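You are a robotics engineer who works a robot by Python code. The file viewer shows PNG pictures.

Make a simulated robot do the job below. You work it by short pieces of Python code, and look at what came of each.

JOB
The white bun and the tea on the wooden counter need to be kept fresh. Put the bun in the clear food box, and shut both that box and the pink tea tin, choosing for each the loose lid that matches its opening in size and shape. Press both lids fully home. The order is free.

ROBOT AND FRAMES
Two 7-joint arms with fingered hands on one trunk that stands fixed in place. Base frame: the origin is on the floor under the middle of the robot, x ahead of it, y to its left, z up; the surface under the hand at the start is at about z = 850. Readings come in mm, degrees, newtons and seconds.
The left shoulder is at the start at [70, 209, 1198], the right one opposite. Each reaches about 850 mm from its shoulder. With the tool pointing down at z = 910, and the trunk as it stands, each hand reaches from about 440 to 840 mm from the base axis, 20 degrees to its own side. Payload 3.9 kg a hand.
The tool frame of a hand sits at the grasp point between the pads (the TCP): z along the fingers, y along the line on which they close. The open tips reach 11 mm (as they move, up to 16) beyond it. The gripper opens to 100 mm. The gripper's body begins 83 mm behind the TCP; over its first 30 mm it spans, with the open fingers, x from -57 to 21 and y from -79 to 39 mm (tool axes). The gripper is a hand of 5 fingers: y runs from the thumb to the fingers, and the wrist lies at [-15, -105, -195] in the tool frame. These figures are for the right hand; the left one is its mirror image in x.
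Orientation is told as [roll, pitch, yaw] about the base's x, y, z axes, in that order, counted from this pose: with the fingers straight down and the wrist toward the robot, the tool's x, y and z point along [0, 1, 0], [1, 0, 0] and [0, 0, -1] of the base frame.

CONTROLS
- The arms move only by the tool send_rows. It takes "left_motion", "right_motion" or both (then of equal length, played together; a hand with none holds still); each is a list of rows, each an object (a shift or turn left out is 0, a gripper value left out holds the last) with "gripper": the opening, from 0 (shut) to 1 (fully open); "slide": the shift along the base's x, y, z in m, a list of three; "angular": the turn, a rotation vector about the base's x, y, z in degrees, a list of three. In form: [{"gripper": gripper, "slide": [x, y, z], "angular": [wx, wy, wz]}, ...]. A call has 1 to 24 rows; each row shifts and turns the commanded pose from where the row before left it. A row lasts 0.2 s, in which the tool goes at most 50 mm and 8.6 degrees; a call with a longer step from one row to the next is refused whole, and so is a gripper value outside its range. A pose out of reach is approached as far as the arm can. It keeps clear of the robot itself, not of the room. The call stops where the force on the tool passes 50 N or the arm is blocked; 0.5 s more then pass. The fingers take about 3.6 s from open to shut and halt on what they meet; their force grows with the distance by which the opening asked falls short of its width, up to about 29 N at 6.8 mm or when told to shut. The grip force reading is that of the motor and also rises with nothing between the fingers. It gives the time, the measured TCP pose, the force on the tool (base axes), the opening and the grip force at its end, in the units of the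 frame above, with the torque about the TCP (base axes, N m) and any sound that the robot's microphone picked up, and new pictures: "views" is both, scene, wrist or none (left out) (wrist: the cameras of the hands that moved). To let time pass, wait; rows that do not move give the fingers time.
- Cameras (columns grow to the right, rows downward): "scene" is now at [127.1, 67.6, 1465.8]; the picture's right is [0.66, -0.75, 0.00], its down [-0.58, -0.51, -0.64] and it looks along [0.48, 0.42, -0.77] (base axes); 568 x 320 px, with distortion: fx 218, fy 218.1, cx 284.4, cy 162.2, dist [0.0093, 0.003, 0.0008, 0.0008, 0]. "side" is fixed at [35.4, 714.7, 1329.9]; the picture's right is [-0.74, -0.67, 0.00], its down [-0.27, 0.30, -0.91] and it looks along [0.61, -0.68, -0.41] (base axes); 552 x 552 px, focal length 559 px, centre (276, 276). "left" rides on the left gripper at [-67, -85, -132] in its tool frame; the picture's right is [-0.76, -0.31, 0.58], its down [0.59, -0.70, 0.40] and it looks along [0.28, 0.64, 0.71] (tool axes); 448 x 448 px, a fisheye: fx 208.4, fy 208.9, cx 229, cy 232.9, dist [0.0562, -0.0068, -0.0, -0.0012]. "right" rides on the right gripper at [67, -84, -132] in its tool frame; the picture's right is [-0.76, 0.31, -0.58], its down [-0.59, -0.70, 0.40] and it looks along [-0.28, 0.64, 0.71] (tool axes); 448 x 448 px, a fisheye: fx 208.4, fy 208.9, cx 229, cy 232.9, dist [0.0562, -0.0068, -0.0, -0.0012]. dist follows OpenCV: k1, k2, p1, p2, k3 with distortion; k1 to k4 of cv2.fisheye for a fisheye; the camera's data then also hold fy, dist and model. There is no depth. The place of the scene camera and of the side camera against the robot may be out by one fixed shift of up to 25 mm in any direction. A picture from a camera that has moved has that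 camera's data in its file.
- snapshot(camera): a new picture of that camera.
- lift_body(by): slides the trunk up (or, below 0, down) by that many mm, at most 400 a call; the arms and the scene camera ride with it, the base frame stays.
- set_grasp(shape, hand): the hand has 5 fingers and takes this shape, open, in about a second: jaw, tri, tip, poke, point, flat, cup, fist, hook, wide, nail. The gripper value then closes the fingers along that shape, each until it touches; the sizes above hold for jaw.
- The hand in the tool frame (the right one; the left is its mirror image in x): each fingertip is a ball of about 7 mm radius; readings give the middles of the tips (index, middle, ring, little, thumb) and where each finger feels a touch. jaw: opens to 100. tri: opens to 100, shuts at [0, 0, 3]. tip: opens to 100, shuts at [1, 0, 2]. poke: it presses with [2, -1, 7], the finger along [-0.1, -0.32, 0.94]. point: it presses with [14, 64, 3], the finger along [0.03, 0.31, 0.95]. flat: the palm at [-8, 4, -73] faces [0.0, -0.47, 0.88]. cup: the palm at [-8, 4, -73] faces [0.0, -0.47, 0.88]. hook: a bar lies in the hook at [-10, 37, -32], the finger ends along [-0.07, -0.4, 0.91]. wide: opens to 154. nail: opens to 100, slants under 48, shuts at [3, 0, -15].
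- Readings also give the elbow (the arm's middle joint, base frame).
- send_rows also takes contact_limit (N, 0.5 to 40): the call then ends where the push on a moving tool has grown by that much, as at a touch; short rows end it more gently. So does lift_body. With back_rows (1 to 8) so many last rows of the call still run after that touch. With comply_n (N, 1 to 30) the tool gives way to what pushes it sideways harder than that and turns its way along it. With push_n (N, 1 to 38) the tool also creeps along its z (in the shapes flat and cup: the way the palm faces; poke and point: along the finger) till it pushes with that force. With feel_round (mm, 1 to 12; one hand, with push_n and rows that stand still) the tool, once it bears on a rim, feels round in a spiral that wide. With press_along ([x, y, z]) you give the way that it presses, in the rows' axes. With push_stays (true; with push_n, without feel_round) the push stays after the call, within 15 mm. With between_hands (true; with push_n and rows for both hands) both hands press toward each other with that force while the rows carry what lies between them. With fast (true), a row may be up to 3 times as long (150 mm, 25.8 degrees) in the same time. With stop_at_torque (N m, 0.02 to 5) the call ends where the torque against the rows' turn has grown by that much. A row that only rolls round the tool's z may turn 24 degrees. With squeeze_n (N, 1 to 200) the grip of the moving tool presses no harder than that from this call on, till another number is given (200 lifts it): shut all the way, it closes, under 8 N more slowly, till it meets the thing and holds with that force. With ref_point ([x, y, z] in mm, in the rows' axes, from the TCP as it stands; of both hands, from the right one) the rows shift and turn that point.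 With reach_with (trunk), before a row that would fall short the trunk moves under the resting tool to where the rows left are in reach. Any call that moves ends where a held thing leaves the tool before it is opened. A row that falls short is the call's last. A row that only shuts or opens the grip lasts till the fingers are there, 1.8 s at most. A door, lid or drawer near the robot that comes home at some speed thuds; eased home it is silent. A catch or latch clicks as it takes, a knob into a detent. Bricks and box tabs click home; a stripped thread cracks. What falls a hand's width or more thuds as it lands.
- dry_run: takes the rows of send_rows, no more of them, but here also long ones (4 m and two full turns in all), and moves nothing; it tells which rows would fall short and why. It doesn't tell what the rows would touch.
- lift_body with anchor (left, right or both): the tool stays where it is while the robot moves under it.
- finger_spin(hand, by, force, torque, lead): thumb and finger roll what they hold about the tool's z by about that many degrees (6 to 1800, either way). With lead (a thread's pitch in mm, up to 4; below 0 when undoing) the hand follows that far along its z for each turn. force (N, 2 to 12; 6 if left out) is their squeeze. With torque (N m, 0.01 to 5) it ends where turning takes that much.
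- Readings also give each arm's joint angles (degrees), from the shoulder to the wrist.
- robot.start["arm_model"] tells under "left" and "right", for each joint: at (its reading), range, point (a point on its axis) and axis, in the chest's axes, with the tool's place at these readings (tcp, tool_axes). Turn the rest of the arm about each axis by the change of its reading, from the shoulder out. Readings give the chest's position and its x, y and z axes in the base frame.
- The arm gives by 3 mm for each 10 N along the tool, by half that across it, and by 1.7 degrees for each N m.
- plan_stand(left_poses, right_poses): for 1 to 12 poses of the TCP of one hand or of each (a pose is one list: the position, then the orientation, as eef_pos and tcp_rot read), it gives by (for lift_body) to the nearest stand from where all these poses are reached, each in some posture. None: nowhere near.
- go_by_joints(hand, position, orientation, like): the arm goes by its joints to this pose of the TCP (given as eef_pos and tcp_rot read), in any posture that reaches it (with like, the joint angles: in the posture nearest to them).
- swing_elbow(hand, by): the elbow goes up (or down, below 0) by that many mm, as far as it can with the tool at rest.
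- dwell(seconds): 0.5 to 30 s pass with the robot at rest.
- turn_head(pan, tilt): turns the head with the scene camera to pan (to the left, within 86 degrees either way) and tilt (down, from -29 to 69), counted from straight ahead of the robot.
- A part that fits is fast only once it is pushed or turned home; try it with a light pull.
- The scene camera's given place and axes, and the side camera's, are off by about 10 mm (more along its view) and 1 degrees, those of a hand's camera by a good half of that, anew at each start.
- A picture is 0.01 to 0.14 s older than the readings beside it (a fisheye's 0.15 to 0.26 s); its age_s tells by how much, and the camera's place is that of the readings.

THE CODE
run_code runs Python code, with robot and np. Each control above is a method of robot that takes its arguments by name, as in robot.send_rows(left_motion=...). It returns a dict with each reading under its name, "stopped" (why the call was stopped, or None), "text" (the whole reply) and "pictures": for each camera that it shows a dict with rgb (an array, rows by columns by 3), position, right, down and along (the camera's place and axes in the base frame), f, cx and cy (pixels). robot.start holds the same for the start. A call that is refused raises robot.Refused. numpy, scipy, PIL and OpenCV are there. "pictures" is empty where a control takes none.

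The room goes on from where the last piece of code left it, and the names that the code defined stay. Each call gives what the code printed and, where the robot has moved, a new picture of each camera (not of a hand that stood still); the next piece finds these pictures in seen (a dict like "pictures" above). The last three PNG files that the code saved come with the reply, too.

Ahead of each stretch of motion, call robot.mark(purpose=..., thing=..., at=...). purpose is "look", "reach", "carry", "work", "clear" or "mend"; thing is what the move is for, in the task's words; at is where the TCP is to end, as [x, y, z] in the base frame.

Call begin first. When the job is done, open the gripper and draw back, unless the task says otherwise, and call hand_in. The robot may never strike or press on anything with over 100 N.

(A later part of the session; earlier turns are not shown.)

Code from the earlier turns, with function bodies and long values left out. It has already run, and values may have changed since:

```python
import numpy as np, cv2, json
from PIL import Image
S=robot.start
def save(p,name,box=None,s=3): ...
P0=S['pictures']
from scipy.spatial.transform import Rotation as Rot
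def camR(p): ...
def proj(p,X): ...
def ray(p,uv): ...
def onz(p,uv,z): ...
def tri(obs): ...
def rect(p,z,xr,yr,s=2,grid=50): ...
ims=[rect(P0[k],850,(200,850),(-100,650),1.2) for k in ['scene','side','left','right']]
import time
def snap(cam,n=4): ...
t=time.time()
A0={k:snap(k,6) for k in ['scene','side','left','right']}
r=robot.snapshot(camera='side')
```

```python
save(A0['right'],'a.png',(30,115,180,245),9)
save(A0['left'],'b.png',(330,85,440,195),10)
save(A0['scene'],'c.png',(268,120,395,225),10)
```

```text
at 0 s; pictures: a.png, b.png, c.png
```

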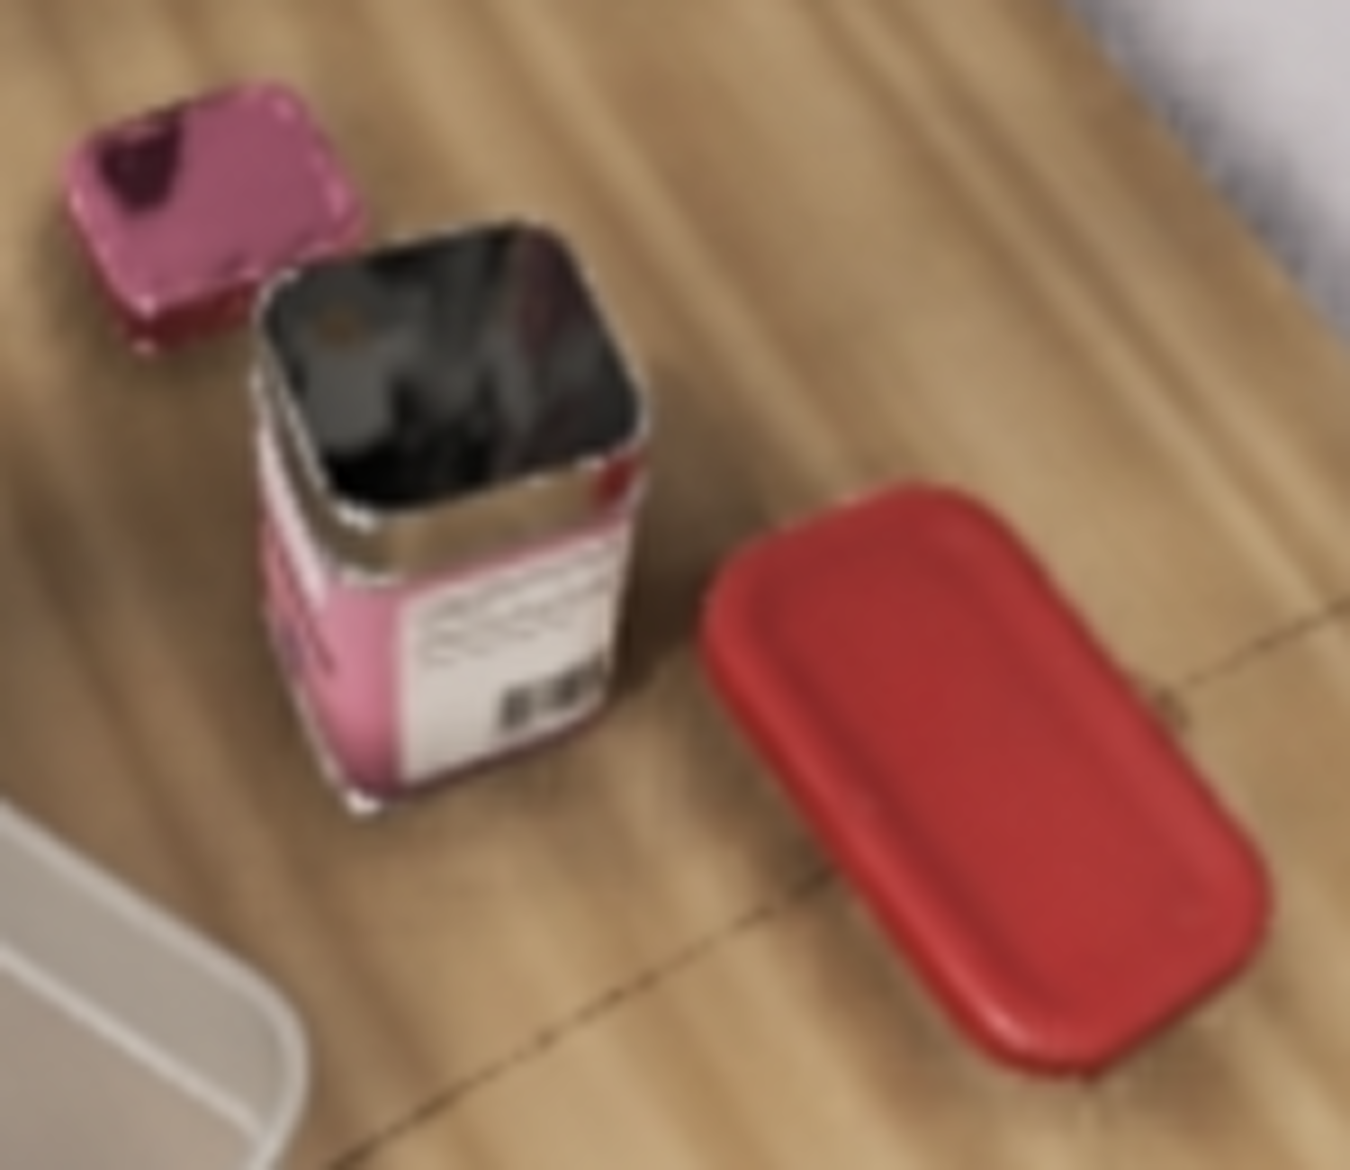

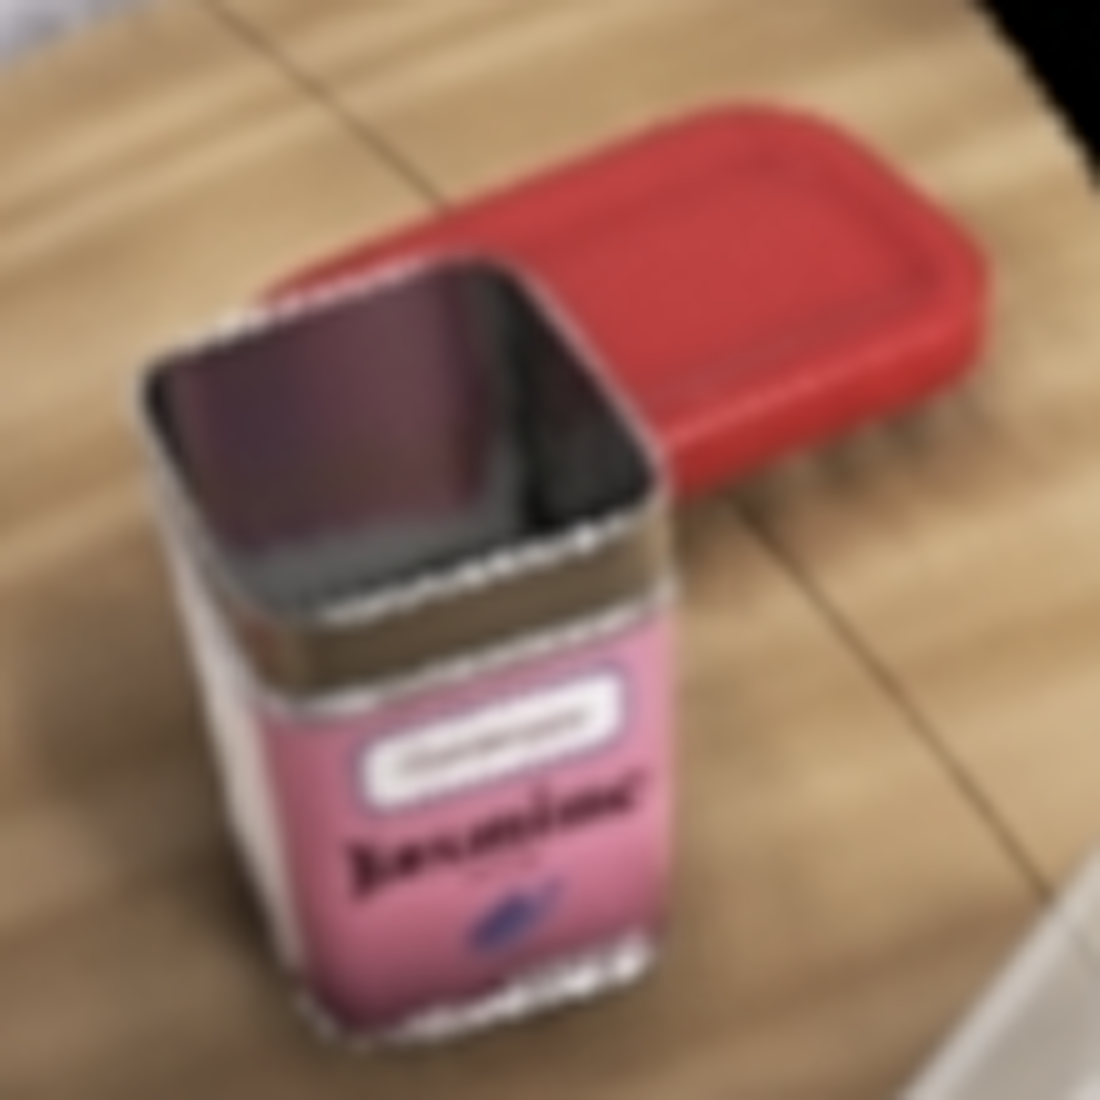

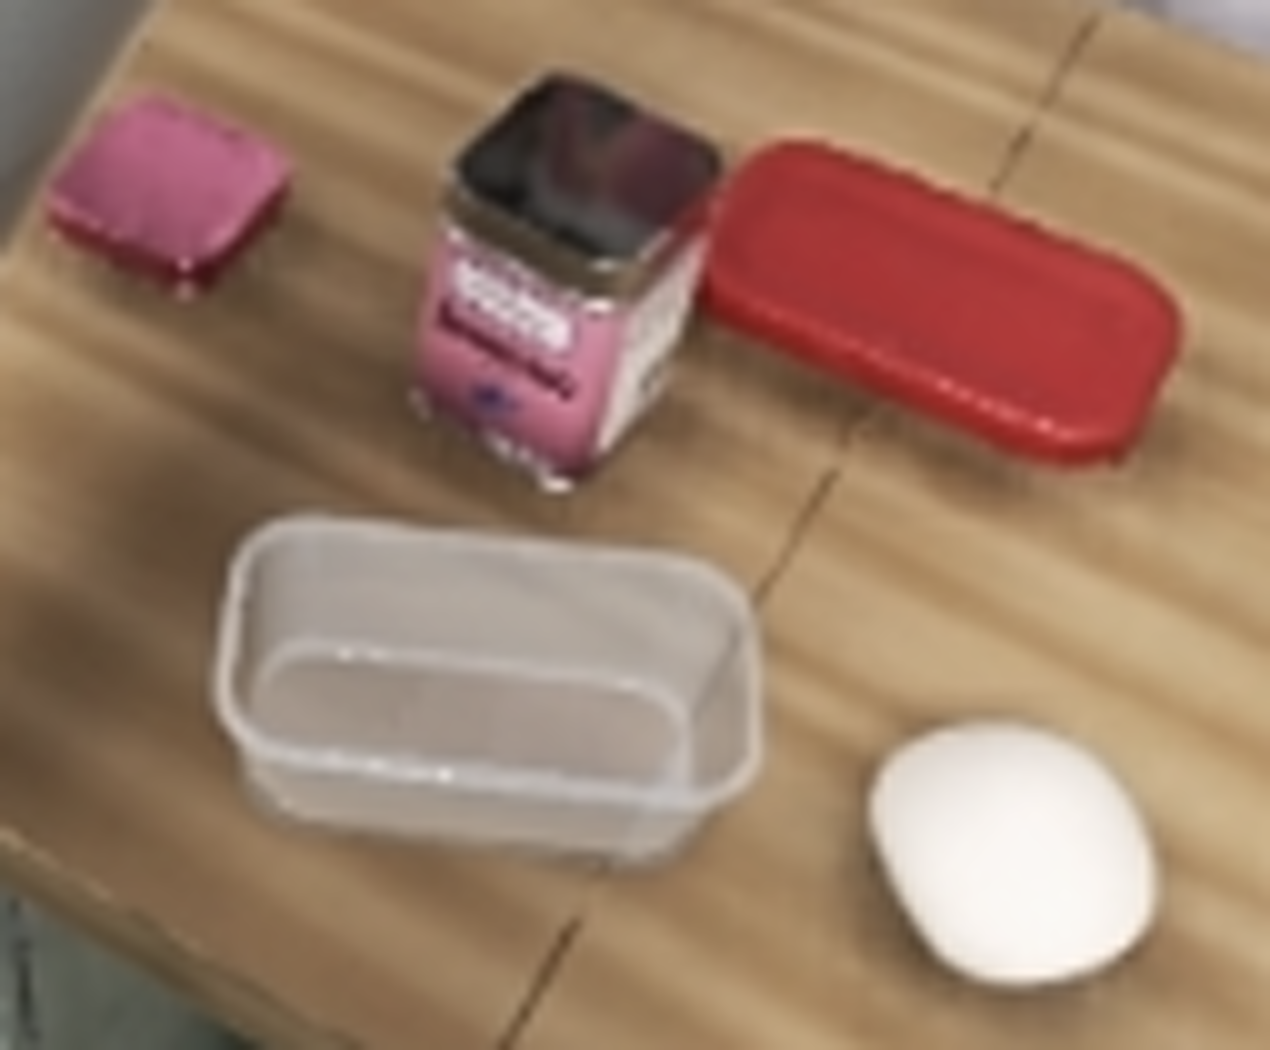

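```python
from scipy.optimize import least_squares
from scipy.spatial import ConvexHull
R0=np.array([[0,1,0],[1,0,0],[0,0,-1]],float).T
def toolR(rpy): return Rot.from_euler('xyz',rpy,degrees=True).as_matrix()@R0
def rr(cx,cy,yaw,a,b,r,z,n=8):
    pts=[]
    for k,(sx,sy) in enumerate([(1,1),(-1,1),(-1,-1),(1,-1)]):
        t=np.radians(np.linspace(90*k,90*k+90,n))
        pts.append(np.c_[sx*(a/2-r)+r*np.cos(t),sy*(b/2-r)+r*np.sin(t)])
    q=np.vstack(pts); q=np.vstack([q,q[:1]])
    out=[]
    for i in range(len(q)-1):
        m=max(1,int(np.linalg.norm(q[i+1]-q[i])>15)*8)
        for j in range(m): out.append(q[i]+(q[i+1]-q[i])*j/m)
    q=np.array(out+[out[0]])
    c,s=np.cos(np.radians(yaw)),np.sin(np.radians(yaw))
    return np.c_[cx+c*q[:,0]-s*q[:,1],cy+s*q[:,0]+c*q[:,1],np.full(len(q),z)]
def corr(p,V,cam=None):
    cam=cam or p['cam']; d=np.array([V[f'{cam}{i}'] for i in range(6)])
    R=camR(p); q=dict(p); q['position']=np.asarray(p['position'])+d[:3]@R
    R2=Rot.from_rotvec(d[3:],degrees=True).as_matrix()@R
    q['right'],q['down'],q['along']=R2; return q
def bunpts(V):
    e=V['bun_e']; ph=np.linspace(-np.pi/2,np.pi/2,21); th=np.linspace(0,2*np.pi,48,endpoint=False)
    rad=np.abs(np.cos(ph))**e; zz=np.sign(ph)*np.abs(np.sin(ph))**e
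    x=np.outer(rad,np.cos(th)).ravel()*V['bun_a']/2; y=np.outer(rad,np.sin(th)).ravel()*V['bun_b']/2
    c,s=np.cos(np.radians(V['bun_yaw'])),np.sin(np.radians(V['bun_yaw']))
    return np.c_[V['bun_x']+c*x-s*y,V['bun_y']+s*x+c*y,V['z0']+V['bun_h']/2*(1+np.repeat(zz,len(th)))]
CURVES={
 'tin_top':lambda V:rr(V['tx'],V['ty'],V['tyaw'],V['ta'],V['tb'],V['tr'],V['z0']+V['th']),
 'tin_bead':lambda V:rr(V['tx'],V['ty'],V['tyaw'],V['ta']+2,V['tb']+2,V['tr']+1,V['z0']+V['th']-V['tneck']),
 'tin_bot':lambda V:rr(V['tx'],V['ty'],V['tyaw'],V['ta']+2,V['tb']+2,V['tr']+1,V['z0']+1.5),
 'p_top':lambda V:rr(V['px'],V['py'],V['pyaw'],V['pa'],V['pb'],V['pr'],V['z0']+V['ph']),
 'p_bot':lambda V:rr(V['px'],V['py'],V['pyaw'],V['pa']+1.5,V['pb']+1.5,V['pr']+.7,V['z0']+1),
 'b_rim':lambda V:rr(V['bx'],V['by'],V['byaw'],V['ba'],V['bb'],V['br'],V['z0']+V['bh']),
 'b_bot':lambda V:rr(V['bx'],V['by'],V['byaw'],V['ba']-V['btap'],V['bb']-V['btap'],V['br']-4,V['z0']),
 'H_red':lambda V:np.vstack([rr(V['rx'],V['ry'],V['ryaw'],V['ra'],V['rb'],V['rr'],V['z0']+V['rh']-d) for d in (1.5,V['rs'])]),
 'H_bun':bunpts,
 'seam':lambda V:np.c_[np.linspace(350,1000,40),V['sy']+V['sk']*(np.linspace(350,1000,40)-600),np.full(40,V['z0'])],
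}
V=dict(z0=850,tx=615,ty=308,tyaw=2,ta=72,tb=72,tr=12,th=112,tneck=18,px=590,py=470,pyaw=7,pa=75,pb=75,pr=13,ph=19,
 bx=470,by=235,byaw=33,ba=90,bb=155,br=22,bh=65,btap=12,rx=735,ry=222,ryaw=10,ra=100,rb=168,rr=26,rh=25,rs=12,sy=200,sk=.15,
 bun_x=540,bun_y=85,bun_a=80,bun_b=80,bun_h=45,bun_yaw=0,bun_e=.85)
PRI={'z0':(850,3),'rs':(12,3),'bun_yaw':(0,90),'bun_e':(.85,.2)}
for c in ['scene','side','left','right']:
    for i in range(6):
        V[f'{c}{i}']=0.; PRI[f'{c}{i}']=(0,([12,12,15,.8,.8,.8] if c in('scene','side') else [3.5,3.5,5,.4,.4,.4])[i])
OBS=[]
def add(p,name,box,s,pts,sig=.4):
    OBS.append((p,name,(np.array(pts,float)+.5)/s-.5+np.array(box[:2]),sig))
def poly(p,name,V,cache=None):
    if cache is not None:
        if name not in cache: cache[name]=CURVES[name](V)
        X=cache[name]
    else: X=CURVES[name](V)
    uv=proj(corr(p,V),X)
    if name.startswith('H_'):
        h=ConvexHull(uv).vertices; uv=uv[np.r_[h,h[0]]]
    return uv
def sdist(uv,pts):
    a=uv[:-1]; d=uv[1:]-a; L=(d**2).sum(1)+1e-12
    w=pts[:,None]-a[None]; t=np.clip((w*d).sum(2)/L,0,1); e=w-t[...,None]*d; D=np.hypot(e[...,0],e[...,1])
    i=D.argmin(1); k=np.arange(len(pts)); sg=np.sign(d[i,0]*w[k,i,1]-d[i,1]*w[k,i,0]); return D[k,i]*sg
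EXTRA=[]
def fit(V,free=None,obs=None,verbose=True):
    obs=OBS if obs is None else obs
    free=free or list(V)
    def f(x):
        W=dict(V); W.update(zip(free,x)); cache={}
        r=[sdist(poly(p,n,W,cache),pts)/sig for p,n,pts,sig in obs]
        r.append([(W[k]-m)/s for k,(m,s) in PRI.items() if k in free])
        for e in EXTRA: r.append(np.ravel(e(W)))
        return np.concatenate(r)
    s=least_squares(f,[V[k] for k in free],loss='soft_l1',f_scale=1.5,diff_step=None,x_scale='jac',max_nfev=40)
    W=dict(V); W.update(zip(free,s.x))
    sd=np.sqrt(np.diag(np.linalg.pinv(s.jac.T@s.jac)))
    if verbose:
        print('; '.join(f'{k} {W[k]:.2f}±{e:.2f}' for k,e in zip(free,sd)))
        print([(p['cam'],n,round(float(np.sqrt((sdist(poly(p,n,W),pts)**2).mean())),2)) for p,n,pts,sig in obs])
    return W
sd,lf,rt,sc=A0['side'],A0['left'],A0['right'],A0['scene']
add(sd,'tin_top',(100,285),9,[(245,305),(262,280),(330,243),(440,192),(520,157),(570,147),(620,152),(720,190),(810,235),(840,262),(825,283),(740,325),(650,372),(570,415),(515,428),(460,420),(380,380),(300,340)])
add(sd,'tin_bead',(100,285),9,[(250,410),(300,448),(380,490),(460,530),(520,545),(580,530),(680,482),(780,428),(850,385)])
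add(sd,'tin_bot',(100,285),9,[(310,895),(340,930),(420,980),(510,1028),(570,1044),(630,1028),(720,978),(800,925),(880,872)])
add(sd,'p_top',(20,400),10,[(105,425),(130,385),(200,335),(350,235),(480,148),(530,120),(570,115),(630,130),(720,178),(820,232),(885,265),(905,300),(895,335),(820,392),(700,470),(600,545),(520,605),(470,625),(420,622),(370,600),(280,552),(180,492),(120,455)])
add(sd,'p_bot',(20,400),10,[(135,555),(230,615),(330,680),(410,728),(460,738),(540,712),(620,660),(720,585),(820,510),(910,438)])
add(sd,'b_rim',(215,300),9,[(160,790),(190,700),(240,560),(285,420),(320,360),(380,328),(480,322),(600,328),(720,338),(790,365),(812,410),(795,520),(775,660),(757,800),(735,860),(680,900),(600,912),(450,902),(300,890),(220,878),(175,840)],.7)
add(sd,'b_bot',(215,300),9,[(225,1110),(260,1160),(330,1188),(450,1198),(570,1205),(650,1185),(700,1130)],1)
add(sd,'seam',(215,300),9,[(165,540),(800,775),(1070,872)]); add(sd,'seam',(100,285),9,[(185,295),(990,598)]); add(sd,'seam',(0,270),4,[(1415,537)])
add(rt,'tin_top',(30,115),9,[(262,310),(280,280),(330,258),(420,235),(510,218),(550,225),(580,260),(615,335),(645,400),(635,440),(595,462),(500,488),(400,515),(360,515),(325,485),(290,400)])
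add(rt,'tin_bot',(30,115),9,[(362,803),(320,750),(480,770),(580,728)],.6)
add(rt,'p_top',(30,115),9,[(65,180),(85,140),(160,110),(250,82),(290,90),(325,140),(360,205),(350,235),(230,280),(150,305),(120,290),(85,230)])
add(rt,'H_red',(30,115),9,[(700,630),(720,570),(790,525),(880,487),(930,482),(990,510),(1060,600),(1150,720),(1240,830),(1272,895),(1255,945),(1180,1005),(1110,1060),(1050,1078),(990,1058),(920,980),(830,860),(740,730)])
add(rt,'seam',(30,115),9,[(1340,605),(1220,672),(790,905),(545,1040),(345,1160)]); add(rt,'seam',(0,100),5,[(10,955),(150,850)])
add(rt,'b_rim',(0,100),5,[(10,478),(45,463),(90,485),(190,553),(285,618),(313,660),(300,715),(265,780),(230,822),(185,830),(130,800),(50,742),(5,708)],.6)
add(rt,'H_bun',(0,100),5,[(335,940),(350,875),(390,842),(440,833),(500,850),(540,895),(554,950),(540,1005),(500,1045),(440,1061),(385,1048),(348,1005)])
add(lf,'tin_top',(330,85),10,[(140,390),(160,358),(240,325),(350,283),(450,252),(495,255),(530,285),(600,375),(660,460),(655,500),(590,540),(470,575),(350,610),(290,615),(245,590),(190,490)])
add(lf,'tin_bot',(330,85),10,[(310,1010),(360,1042),(450,1030),(550,1000),(635,968)],.6)
add(lf,'H_red',(330,85),10,[(280,290),(400,228),(550,165),(690,110),(750,98),(820,115),(900,175),(970,235),(992,290),(975,360),(900,405),(800,448),(700,492)])
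add(lf,'seam',(330,85),10,[(220,10),(440,205),(750,520),(900,705),(1045,890)])
add(lf,'p_top',(240,60),5,[(192,665),(210,638),(270,610),(325,588),(350,598),(375,655),(393,705),(378,728),(310,758),(250,780),(225,768),(205,715)],.5)
add(lf,'b_rim',(240,60),5,[(1020,545),(985,585),(900,695),(820,795),(790,850),(805,900),(870,970),(935,1022),(985,1032),(1030,1005)],.6)
add(sc,'tin_top',(268,120),10,[(452,165),(490,125),(535,80),(565,72),(640,105),(710,140),(722,165),(690,205),(635,255),(600,265),(540,235),(470,195)])
add(sc,'p_top',(268,120),10,[(50,195),(90,145),(130,100),(165,95),(230,125),(288,160),(280,185),(235,230),(200,260),(170,258),(110,230)])
add(sc,'H_red',(268,120),10,[(720,200),(760,152),(810,140),(900,165),(1020,215),(1130,262),(1175,305),(1180,345),(1150,410),(1115,455),(1060,465),(990,445),(880,398),(770,350),(715,315)])
add(sc,'b_rim',(268,120),10,[(222,680),(232,600),(250,548),(300,522),(400,528),(550,545),(680,562),(735,595),(755,660),(755,750),(730,790),(680,802),(550,787),(400,770),(290,755),(240,725)])
add(sc,'seam',(268,120),10,[(1095,20),(995,190),(835,475),(760,600),(578,920),(505,1045)])
add(sc,'H_bun',(268,120),10,[(870,810),(890,760),(950,728),(1010,720),(1080,745),(1130,800),(1157,880),(1140,935),(1080,972),(1010,985),(950,960),(900,890)])
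add(sd,'H_bun',(215,300),9,[(535,290),(560,225),(620,155),(690,118),(770,116),(870,140),(950,190),(995,255),(995,320),(965,385),(900,420),(840,430),(640,415),(570,365)],.6)
t=time.time(); V=fit(V); print(time.time()-t)
```

```text
z0 849.67±2.79; tx 605.17±3.48; ty 303.32±2.99; tyaw 2.23±0.53; ta 71.69±0.71; tb 71.63±0.69; tr 12.57±0.76; th 112.77±0.91; tneck 19.71±0.37; px 584.06±3.67; py 467.52±3.49; pyaw 8.82±0.49; pa 74.16±0.78; pb 75.02±0.68; pr 12.22±0.82; ph 17.14±0.34; bx 461.46±3.21; by 230.48±2.79; byaw 34.12±0.39; ba 84.81±0.80; bb 159.16±1.44; br 23.55±1.21; bh 58.00±0.66; btap 16.21±1.26; rx 722.13±4.08; ry 214.90±3.25; ryaw 9.06±0.53; ra 95.65±1.71; rb 167.30±1.77; rr 28.11±1.71; rh 27.55±1.23; rs 16.87±1.57; sy 196.28±2.94; sk 0.15±0.01; bun_x 530.70±3.38; bun_y 83.15±3.02; bun_a 84.67±1.04; bun_b 84.45±0.95; bun_h 46.58±1.28; bun_yaw -6.37±9.02; bun_e 0.95±0.05; scene0 2.84±4.03; scene1 6.19±3.66; scene2 -2.00±5.19; scene3 0.58±0.23; scene4 0.20±0.29; scene5 0.22±0.25; side0 9.91±4.92; side1 -1.25±2.96; side2 -6.17±5.97; side3 0.22±0.13; side4 -0.29±0.29; side5 -0.09±0.15; left0 1.15±2.91; left1 -1.20±2.74; left2 7.22±3.32; left3 0.68±0.23; left4 -0.17±0.21; left5 -0.08±0.23; right0 -0.32±3.10; right1 -0.23±2.73; right2 -5.64±3.54; right3 0.73±0.23; right4 -0.01±0.24; right5 0.19±0.22
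[('side', 'tin_top', 0.35), ('side', 'tin_bead', 0.14), ('side', 'tin_bot', 0.35), ('side', 'p_top', 0.31), ('side', 'p_bot', 0.18), ('side', 'b_rim', 0.3), ('side', 'b_bot', 0.52), ('side', 'seam', 0.29), ('side', 'seam', 0.33), ('side', 'seam', 0.06), ('right', 'tin_top', 0.2), ('right', 'tin_bot', 0.47), ('right', 'p_top', 0.27), ('right', 'H_red', 0.28), ('right', 'seam', 0.51), ('right', 'seam', 0.15), ('right', 'b_rim', 0.42), ('right', 'H_bun', 0.4), ('left', 'tin_top', 0.31), ('left', 'tin_bot', 0.52), ('left', 'H_red', 0.23), ('left', 'seam', 0.2), ('left', 'p_top', 0.55), ('left', 'b_rim', 0.52), ('scene', 'tin_top', 0.21), ('scene', 'p_top', 0.17), ('scene', 'H_red', 0.32), ('scene', 'b_rim', 0.24), ('scene', 'seam', 0.15), ('scene', 'H_bun', 0.57), ('side', 'H_bun', 0.6)]
12.570273399353027
at 0 s; pictures: none, as the robot has not moved
```

```python
def overlay(p,names,box,s,V=None,col=(0,255,0)):
    V=V or globals()['V']
    im=cv2.resize(np.ascontiguousarray(p['rgb'][box[1]:box[3],box[0]:box[2]]),None,fx=s,fy=s,interpolation=cv2.INTER_CUBIC)
    for n in names:
        uv=poly(p,n,V) if isinstance(n,str) else proj(corr(p,V),n)
        q=((uv-np.array(box[:2])+.5)*s-.5)
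        cv2.polylines(im,[np.round(q*16).astype(np.int32)],False,col,1,cv2.LINE_AA,4)
    return im
Image.fromarray(overlay(rt,['b_rim','b_bot','H_bun'],(0,185,125,325),9)).save('a.png')
a=rect(corr(rt,V),873,(470,590),(25,145),6,20); b=rect(corr(rt,V),908,(370,550),(130,330),4,20)
Image.fromarray(np.hstack([a,b])).save('b.png')
Image.fromarray(overlay(sd,['b_rim','b_bot','H_bun'],(215,300,335,440),9)).save('c.png')
```

```text
at 0 s; pictures: a.png, b.png, c.png
```

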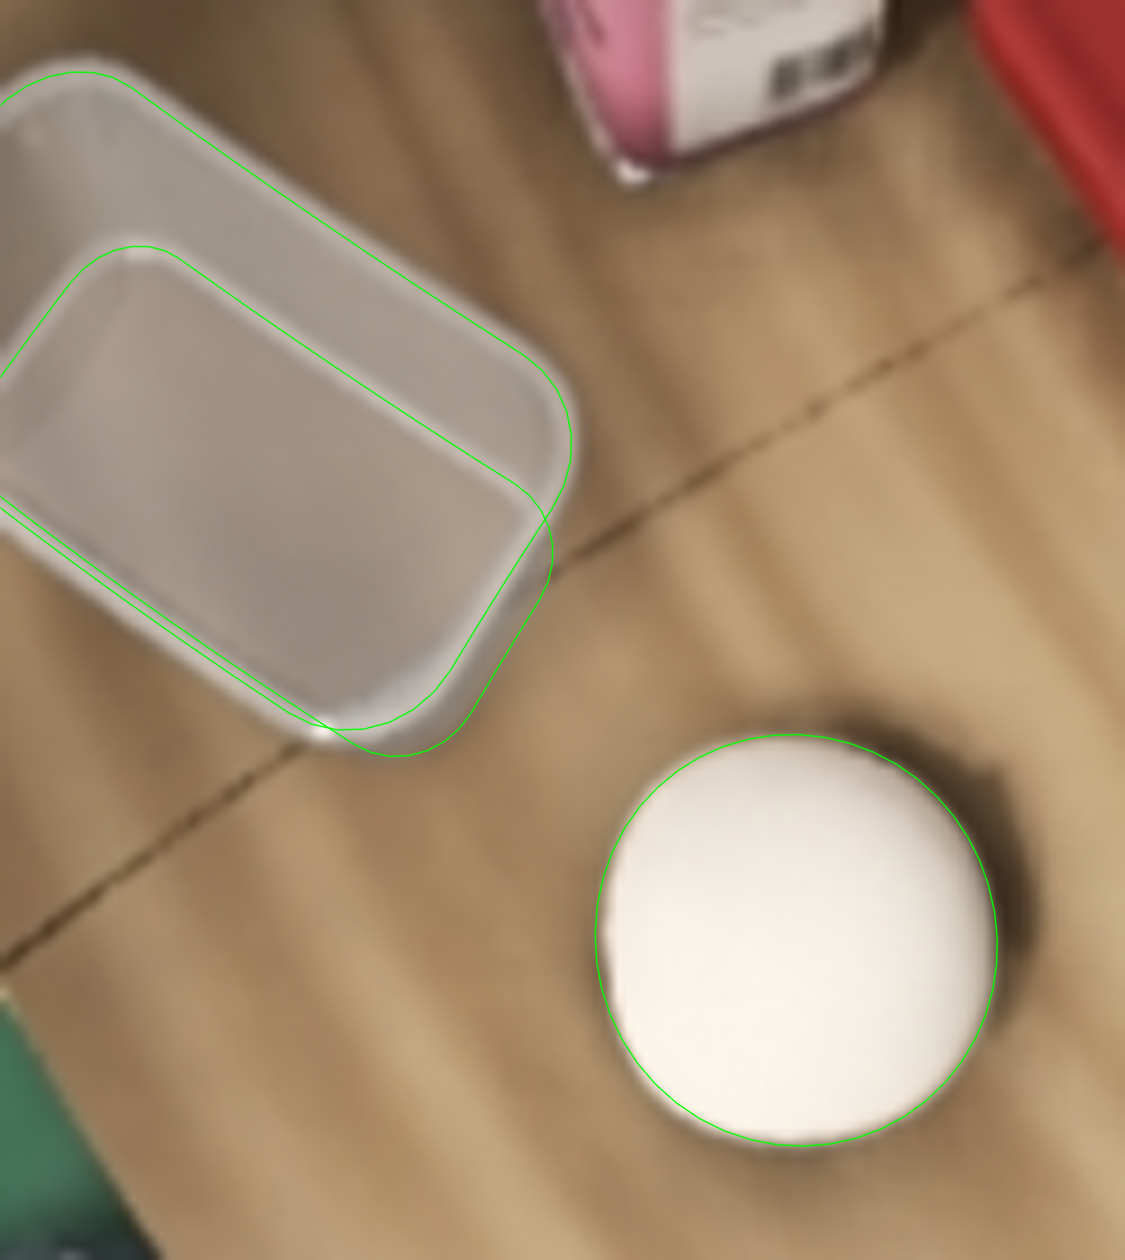

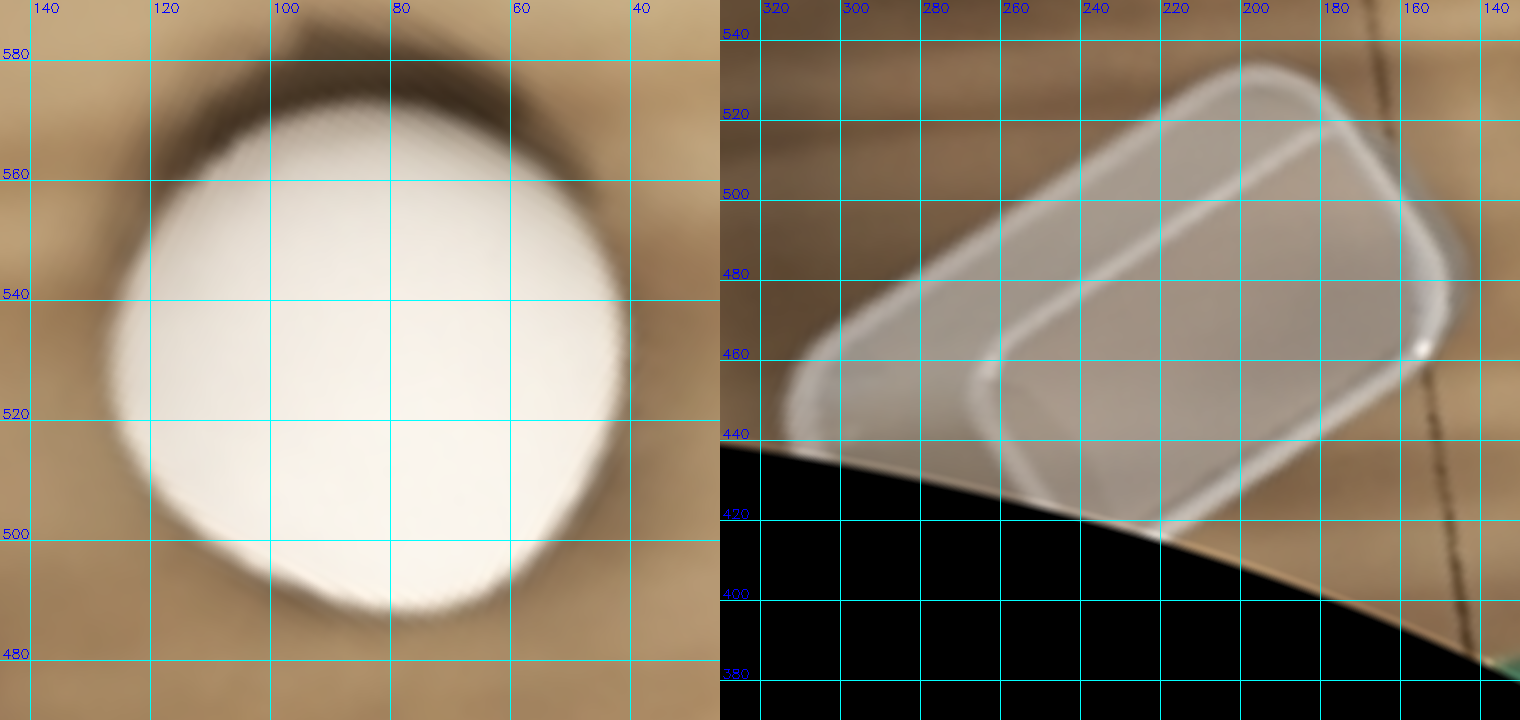

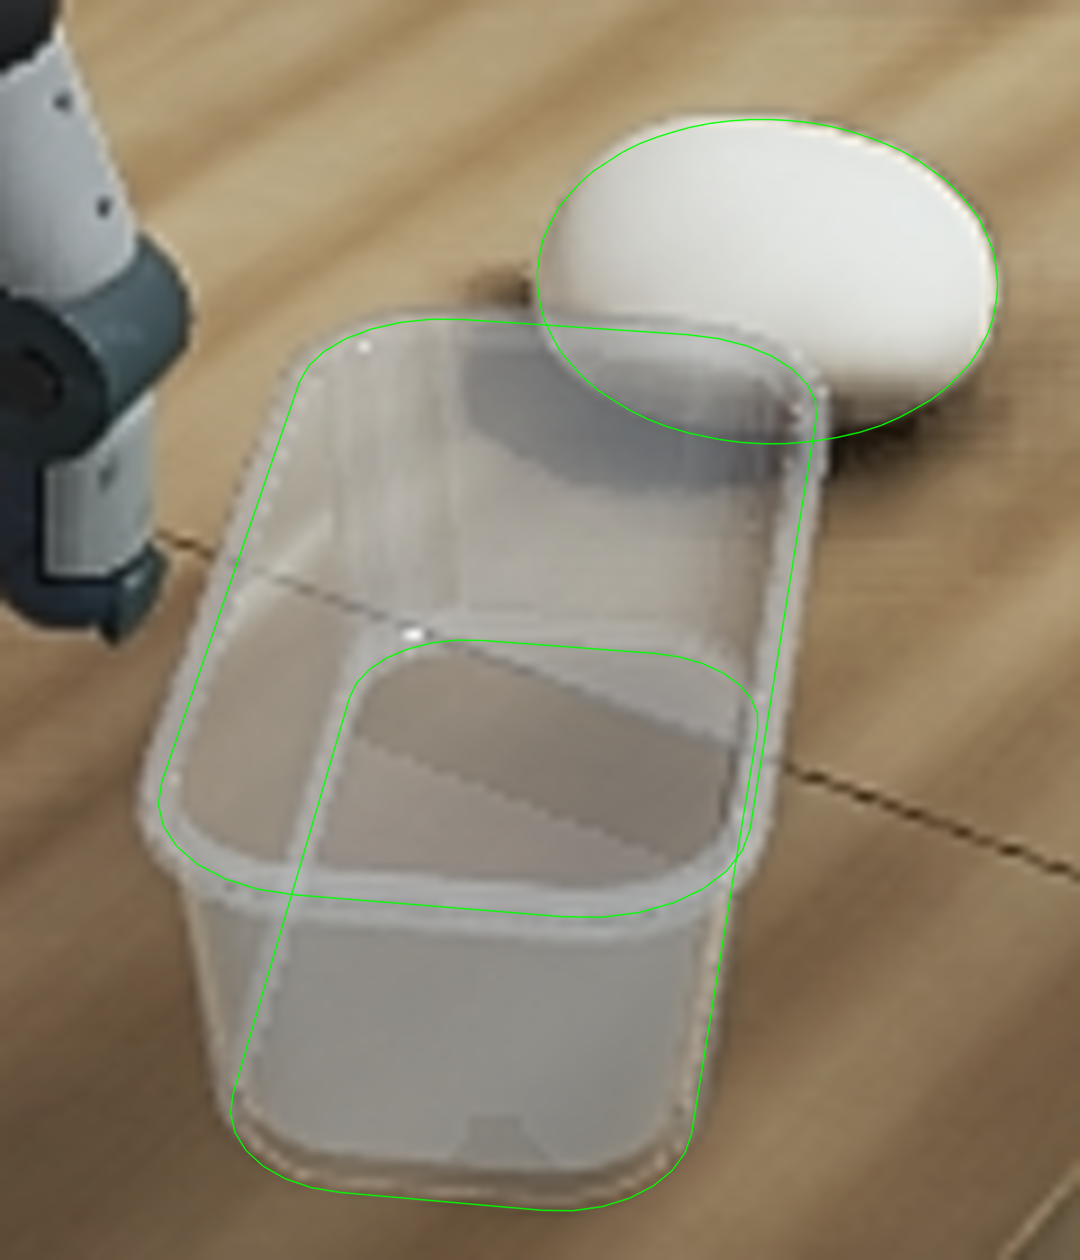

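```python
from scipy.ndimage import map_coordinates, gaussian_filter1d
def bun_outline(p,z,c):
    q=corr(p,V); im=p['rgb'].astype(float)[...,2]; out=[]
    for a in np.radians(np.arange(0,360,5)):
        r=np.arange(33,52,.1); X=np.c_[c[0]+r*np.cos(a),c[1]+r*np.sin(a),np.full(len(r),z)]
        uv=proj(q,X); v=map_coordinates(im,[uv[:,1],uv[:,0]],order=3); g=-gaussian_filter1d(v,4,order=1); out.append(X[g.argmax(),:2])
    return np.array(out)
o=bun_outline(rt,873,(530.7,83.2))
for a in range(-90,90,10):
    d=np.array([np.cos(np.radians(a)),np.sin(np.radians(a))]); print(a,round(np.ptp(o@d),1),end=' | ')
print()
LAST=dict(S)
def pose(h): return np.array(LAST[h+'_eef_pos'],float),np.array(LAST[h+'_tcp_rot'],float)
def seg(p0,r0,p1,r1,n=1,g=None):
    w=(Rot.from_euler('xyz',r1,degrees=True)*Rot.from_euler('xyz',r0,degrees=True).inv()).as_rotvec(degrees=True)
    rows=[{'slide':list((np.array(p1,float)-p0)/n/1000),'angular':list(w/n)} for _ in range(n)]
    if g is not None:
        for r in rows: r['gripper']=g
    return rows
def dry(h,wps,n=4):
    p,r=pose(h); rows=[]
    for p1,r1 in wps: rows+=seg(p,r,p1,r1,n); p,r=np.array(p1,float),r1
    try: print(robot.dry_run(**{h+'_motion':rows})['text'])
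    except robot.Refused as e: print('refused',e)
print('L bun'); dry('left',[((531,83,1000),(0,0,-35)),((531,83,874),(0,0,-35)),((500,150,980),(0,0,-45)),((461,230,960),(0,0,-56)),((461,230,876),(0,0,-56))])
print('R bun'); dry('right',[((531,83,1000),(0,0,60)),((531,83,874),(0,0,60)),((500,150,980),(0,0,90)),((461,230,960),(0,0,124)),((461,230,876),(0,0,124))])
print('R bun2'); dry('right',[((531,83,1000),(0,0,-35)),((531,83,874),(0,0,-35)),((500,150,980),(0,0,-45)),((461,230,960),(0,0,-56)),((461,230,876),(0,0,-56))])
print('R red'); dry('right',[((722,215,1000),(0,0,9)),((722,215,870),(0,0,9)),((700,190,980),(0,0,9)),((461,230,960),(0,0,34)),((461,230,900),(0,0,34))])
print('L red'); dry('left',[((722,215,1050),(0,0,9)),((722,215,870),(0,0,9)),((700,190,980),(0,0,9)),((461,230,960),(0,0,34)),((461,230,900),(0,0,34))])
print('L pink'); dry('left',[((584,467,950),(0,0,9)),((584,467,863),(0,0,9)),((584,467,1000),(0,0,9)),((605,303,1000),(0,0,2)),((605,303,955),(0,0,2))])
```

```text
-90 85.2 | -80 85.6 | -70 85.2 | -60 84.3 | -50 83.3 | -40 82.4 | -30 82.0 | -20 82.1 | -10 83.3 | 0 84.5 | 10 85.5 | 20 85.9 | 30 85.9 | 40 84.8 | 50 84.1 | 60 83.6 | 70 83.7 | 80 84.4 | 
L bun
every row is in reach
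left fingertips at the last pose, as now bent (base frame): [[486.0, 181.0, 876.0], [502.0, 189.0, 872.0], [516.0, 198.0, 876.0], [526.0, 209.0, 897.0], [428.0, 278.0, 873.0]]
R bun
every row is in reach
right fingertips at the last pose, as now bent (base frame): [[425.0, 273.0, 875.0], [438.0, 284.0, 871.0], [452.0, 294.0, 875.0], [467.0, 299.0, 896.0], [493.0, 183.0, 872.0]]
R bun2
right hand would fall short: row 14, 15, 16, 17, 18, 19, 20 (row 14: the arm would meet the robot's body; short by 16.0 mm and 2.0 degrees; no clear posture reaches the last pose from here; it does with the tool turned by [25.0, 17.0, 0.0] degrees about the base axes; with reach_with the robot looks for a place from which the rows are in reach)
right fingertips at the last pose, as now bent (base frame): [[496.0, 189.0, 875.0], [483.0, 177.0, 871.0], [469.0, 168.0, 875.0], [454.0, 163.0, 896.0], [428.0, 279.0, 872.0]]
R red
right hand would fall short: row 4, 5, 6, 7, 8, 9, 10, 11, 12 (row 4: joint 2 at its end (1 is at the shoulder); short by 62.0 mm and 4.0 degrees; another posture of the arm reaches the last pose; with reach_with the robot looks for a place from which the rows are in reach)
right fingertips at the last pose, as now bent (base frame): [[503.0, 266.0, 899.0], [514.0, 253.0, 895.0], [523.0, 239.0, 899.0], [528.0, 225.0, 920.0], [412.0, 199.0, 896.0]]
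L red
left hand would fall short: row 13, 14, 15, 16, 17, 18, 19, 20 (row 13: the arm would meet the robot's body; short by 49.0 mm and 5.0 degrees; another posture of the arm reaches the last pose; with reach_with the robot looks for a place from which the rows are in reach)
left fingertips at the last pose, as now bent (base frame): [[510.0, 256.0, 900.0], [502.0, 271.0, 896.0], [494.0, 286.0, 900.0], [482.0, 296.0, 921.0], [413.0, 198.0, 897.0]]
L pink
every row is in reach
left fingertips at the last pose, as now bent (base frame): [[660.0, 299.0, 955.0], [662.0, 316.0, 951.0], [662.0, 333.0, 955.0], [658.0, 348.0, 976.0], [547.0, 301.0, 952.0]]
at 0 s; pictures: scene, side
```

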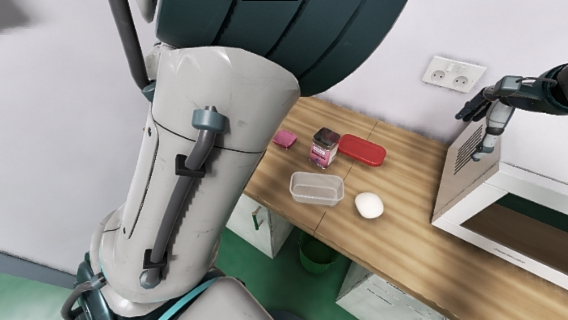

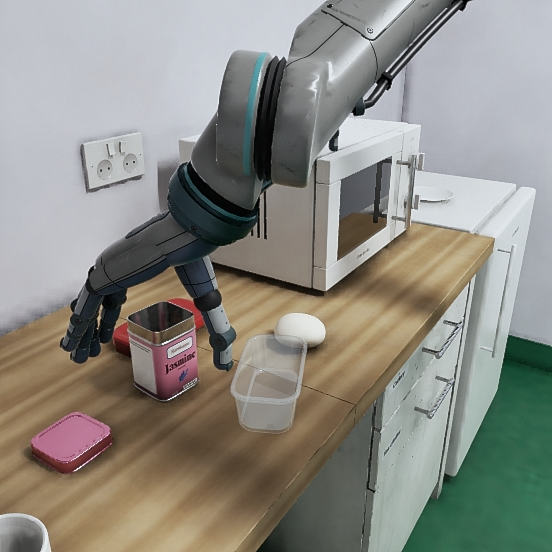

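```python
AM=S['arm_model']; CH=np.array(S['chest position'])
def fk(h,q,chest=None):
    m=AM[h]; R=np.eye(3); t=np.zeros(3); pts=[]; axs=[]; ch=CH if chest is None else chest
    for i in range(7):
        a=np.array(m['axis'][i]); a=a/np.linalg.norm(a); p=np.array(m['point'][i])
        pts.append(R@p+t+ch); axs.append(R@a)
        Ri=Rot.from_rotvec(a*np.radians(q[i]-m['at'][i])).as_matrix()
        t=R@(p-Ri@p)+t; R=R@Ri
    return R@np.array(m['tcp'])+t+ch,R@np.array(m['tool_axes']).T,np.array(pts),np.array(axs)
def jac(h,q):
    p,R,pts,axs=fk(h,q); return np.vstack([np.cross(axs,p-pts).T/300,axs.T]),p,R,pts
def ik(h,P,rpy,q0,it=60):
    q=np.array(q0,float); Rt=toolR(rpy); rg=np.array(AM[h]['range'])
    for _ in range(it):
        J,p,R,pts=jac(h,q); e=np.r_[(np.array(P)-p)/300,Rot.from_matrix(Rt@R.T).as_rotvec()]
        if np.linalg.norm(e)<1e-3: return q,pts,True
        dq=J.T@np.linalg.solve(J@J.T+1e-3*np.eye(6),e); dq*=min(1,.4/np.abs(dq).max())
        q=np.clip(q+np.degrees(dq),rg[:,0],rg[:,1])
    return q,pts,False
def selfmotion(h,P,rpy,q0,step=12):
    q,pts,ok=ik(h,P,rpy,q0,200); res=[(q,pts)] if ok else []
    if not ok: print('no ik'); return res
    for sg in (1,-1):
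        qq=q.copy(); prev=None; L=[]
        for k in range(40):
            n=np.linalg.svd(jac(h,qq)[0])[2][-1]
            if prev is None: n=n*sg
            elif n@prev<0: n=-n
            prev=n; q2,pts2,ok=ik(h,P,rpy,qq+n*step); rg=np.array(AM[h]['range'])
            if not ok or np.any(q2<=rg[:,0]) or np.any(q2>=rg[:,1]): break
            qq=q2; L.append((qq,pts2))
        res=res+L if sg==1 else L[::-1]+res
    return res
np.set_printoptions(precision=1,suppress=True,linewidth=170)
for h,P,r in [('left',S['left_eef_pos'],S['left_tcp_rot']),('left',(531,83,874),(0,0,-30)),('left',(461,230,876),(0,0,-56)),('left',(722,215,870),(0,0,9)),('left',(461,230,905),(0,0,34)),('left',(605,303,955),(0,0,2)),('right',(531,83,874),(0,0,62)),('right',(461,230,876),(0,0,124)),('right',(722,215,870),(0,0,9)),('right',(461,230,905),(0,0,34))]:
    print(h,P,r)
    for q,pts in selfmotion(h,P,r,AM[h]['at'])[::3]: print('   ',np.round(q),'elbow',np.round(pts[3]),'w',np.round(pts[5]))
```

```text
left [372.9, 469.7, 1083.6] [0.0, 0.0, 26.7]
    [ 146.  -21.  -66.  131. -106.   58.   78.] elbow [ 236.  132. 1423.] w [ 272.  436. 1278.]
    [ 165.  -10.  -55.  131. -115.   36.   89.] elbow [ 161.  182. 1472.] w [ 272.  436. 1278.]
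left (531, 83, 874) (0, 0, -30)
    [  51.   50.  113.  111.   28.   68. -168.] elbow [ 236.  413. 1077.] w [ 448.  149. 1069.]
    [  71.   53.   90.  111.   35.   58. -155.] elbow [ 257.  420. 1135.] w [ 448.  149. 1069.]
    [  92.   50.   66.  111.   41.   47. -142.] elbow [ 276.  412. 1193.] w [ 448.  149. 1069.]
    [ 110.   42.   45.  111.   44.   35. -125.] elbow [ 293.  384. 1256.] w [ 448.  149. 1069.]
    [ 121.   30.   30.  111.   39.   23. -101.] elbow [ 304.  338. 1310.] w [ 448.  149. 1069.]
    [126.  20.  22. 111.  24.  16. -73.] elbow [ 307.  296. 1339.] w [ 448.  149. 1069.]
    [129.  13.  17. 111.   3.  14. -45.] elbow [ 308.  264. 1354.] w [ 447.  149. 1069.]
    [131.   7.  13. 111. -19.  14. -18.] elbow [ 306.  234. 1364.] w [ 447.  149. 1069.]
    [132.  -2.   9. 111. -41.  18.   9.] elbow [ 302.  194. 1371.] w [ 447.  149. 1069.]
    [134. -16.   1. 111. -58.  29.  33.] elbow [ 290.  127. 1368.] w [ 447.  149. 1069.]
left (461, 230, 876) (0, 0, -56)
    [124. -18. -31. 116. -99.  77.  11.] elbow [ 316.  135. 1333.] w [ 415.  326. 1071.]
    [ 133.    3.  -18.  116. -106.   53.   16.] elbow [ 299.  231. 1374.] w [ 415.  326. 1071.]
    [ 138.   23.   -9.  116. -120.   33.   28.] elbow [ 268.  324. 1376.] w [ 415.  326. 1071.]
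    [ 140.   36.   -3.  116. -142.   21.   48.] elbow [ 241.  380. 1356.] w [ 415.  326. 1071.]
left (722, 215, 870) (0, 0, 9)
    [ 110.   -8.  -13.   64. -157.   13.  170.] elbow [ 349.  173. 1269.] w [ 616.  213. 1065.]
    [ 108.  -15.  -23.   64. -130.   17.  150.] elbow [ 347.  147. 1259.] w [ 616.  213. 1065.]
left (461, 230, 905) (0, 0, 34)
    [  22.   58.  142.  132.  -19.  121. -139.] elbow [ 155.  444. 1053.] w [ 365.  184. 1100.]
    [  42.   67.  121.  132.   -7.  114. -125.] elbow [ 174.  462. 1106.] w [ 365.  184. 1100.]
    [  65.   69.   97.  132.    1.  108. -115.] elbow [ 188.  468. 1147.] w [ 365.  184. 1100.]
    [  88.   69.   73.  132.    8.  102. -107.] elbow [ 201.  467. 1185.] w [ 365.  184. 1100.]
    [110.  64.  50. 132.  16.  94. -96.] elbow [ 215.  457. 1231.] w [ 365.  184. 1100.]
    [128.  52.  30. 132.  27.  82. -83.] elbow [ 234.  428. 1294.] w [ 365.  184. 1100.]
    [139.  35.  17. 132.  38.  65. -65.] elbow [ 251.  366. 1361.] w [ 365.  184. 1100.]
    [144.  14.   9. 132.  46.  47. -46.] elbow [ 259.  276. 1407.] w [ 366.  184. 1100.]
    [146.  -6.   3. 132.  46.  29. -23.] elbow [ 255.  179. 1419.] w [ 366.  184. 1100.]
    [146. -20.  -1. 132.  34.  19.   4.] elbow [ 245.  111. 1408.] w [ 365.  184. 1100.]
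left (605, 303, 955) (0, 0, 2)
    [ 141.   16.   -6.  101. -160.    3.  143.] elbow [ 267.  291. 1394.] w [ 499.  314. 1150.]
    [ 141.   14.   -7.  101. -134.    4.  118.] elbow [ 269.  284. 1395.] w [ 499.  314. 1150.]
    [ 140.   10.  -10.  101. -108.    7.   94.] elbow [ 274.  264. 1397.] w [ 499.  314. 1150.]
    [136.  -6. -21. 101. -92.  24.  83.] elbow [ 291.  189. 1385.] w [ 499.  314. 1150.]
right (531, 83, 874) (0, 0, 62)
    [ 127.  -22.   13.   90.   93.  -27. -108.] elbow [ 300.  -96. 1334.] w [ 495.  -17. 1069.]
    [ 123.   -9.   23.   90.   66.  -14. -101.] elbow [ 323. -152. 1327.] w [ 495.  -17. 1069.]
    [120.  -3.  28.  90.  38.  -9. -81.] elbow [ 332. -178. 1318.] w [ 495.  -17. 1069.]
    [118.  -0.  31.  90.  11.  -8. -58.] elbow [ 336. -193. 1311.] w [ 495.  -17. 1069.]
    [116.   3.  34.  90. -16.  -8. -35.] elbow [ 340. -205. 1303.] w [ 495.  -17. 1069.]
    [114.   6.  38.  90. -43. -10. -11.] elbow [ 344. -221. 1292.] w [ 495.  -17. 1069.]
    [108.  12.  47.  90. -68. -18.   9.] elbow [ 349. -250. 1266.] w [ 495.  -17. 1069.]
    [ 94.  22.  65.  90. -84. -34.  18.] elbow [ 348. -290. 1204.] w [ 495.  -17. 1069.]
    [ 75.  26.  87.  90. -93. -52.  19.] elbow [ 333. -308. 1127.] w [ 495.  -17. 1069.]
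    [  56.   23.  111.   90. -101.  -69.   17.] elbow [ 305. -296. 1052.] w [ 495.  -17. 1069.]
    [  39.   13.  133.   90. -110.  -85.   11.] elbow [ 265. -251.  988.] w [ 495.  -17. 1069.]
right (461, 230, 876) (0, 0, 124)
    [ 97. -22.  44.  45.  13. -67. -74.] elbow [ 331.  -84. 1207.] w [ 532.  151. 1071.]
    [ 88. -16.  63.  45. -13. -70. -64.] elbow [ 340. -106. 1177.] w [ 532.  151. 1071.]
    [ 78. -13.  84.  45. -37. -78. -54.] elbow [ 338. -117. 1138.] w [ 532.  151. 1071.]
    [ 67. -14. 106.  45. -59. -90. -47.] elbow [ 324. -114. 1097.] w [ 532.  151. 1071.]
    [  56.  -19.  129.   45.  -80. -103.  -42.] elbow [ 300.  -94. 1064.] w [ 532.  151. 1071.]
right (722, 215, 870) (0, 0, 9)
no ik
right (461, 230, 905) (0, 0, 34)
no ik
at 0 s; pictures: none, as the robot has not moved
```

```python
W=[((584,467,950),(0,0,9)),((584,467,863),(0,0,9)),((584,467,1000),(0,0,9)),((605,303,1000),(0,0,2)),((605,303,955),(0,0,2)),((605,303,1020),(0,0,2)),
((531,83,1000),(0,0,-35)),((531,83,874),(0,0,-35)),((531,83,960),(0,0,-40)),((461,230,960),(0,0,-56)),((461,230,876),(0,0,-56)),((461,230,980),(0,0,-56)),
((722,205,1000),(0,0,9)),((722,205,870),(0,0,9)),((700,180,980),(0,0,9)),((560,180,980),(0,0,20)),((461,230,960),(0,0,34)),((461,230,900),(0,0,34))]
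dry('left',W,1)
W2=list(W); W2[6]=((531,83,1000),(0,0,-118)); W2[7]=((531,83,874),(0,0,-118)); W2[8]=((531,83,960),(0,0,-110))
dry('left',W2,1)
```

```text
left hand would fall short: row 13, 16, 17, 18 (row 13: the arm would meet the robot's body; short by 30.0 mm and 7.0 degrees; another posture of the arm reaches the last pose; with reach_with the robot looks for a place from which the rows are in reach)
left fingertips at the last pose, as now bent (base frame): [[510.0, 256.0, 900.0], [502.0, 271.0, 896.0], [494.0, 286.0, 900.0], [482.0, 296.0, 921.0], [413.0, 198.0, 897.0]]
left hand would fall short: row 13, 16, 17, 18 (row 13: the arm would meet the robot's body; short by 30.0 mm and 7.0 degrees; another posture of the arm reaches the last pose; with reach_with the robot looks for a place from which the rows are in reach)
left fingertips at the last pose, as now bent (base frame): [[510.0, 256.0, 900.0], [502.0, 271.0, 896.0], [494.0, 286.0, 900.0], [482.0, 296.0, 921.0], [413.0, 198.0, 897.0]]
at 0 s; pictures: scene, side
```

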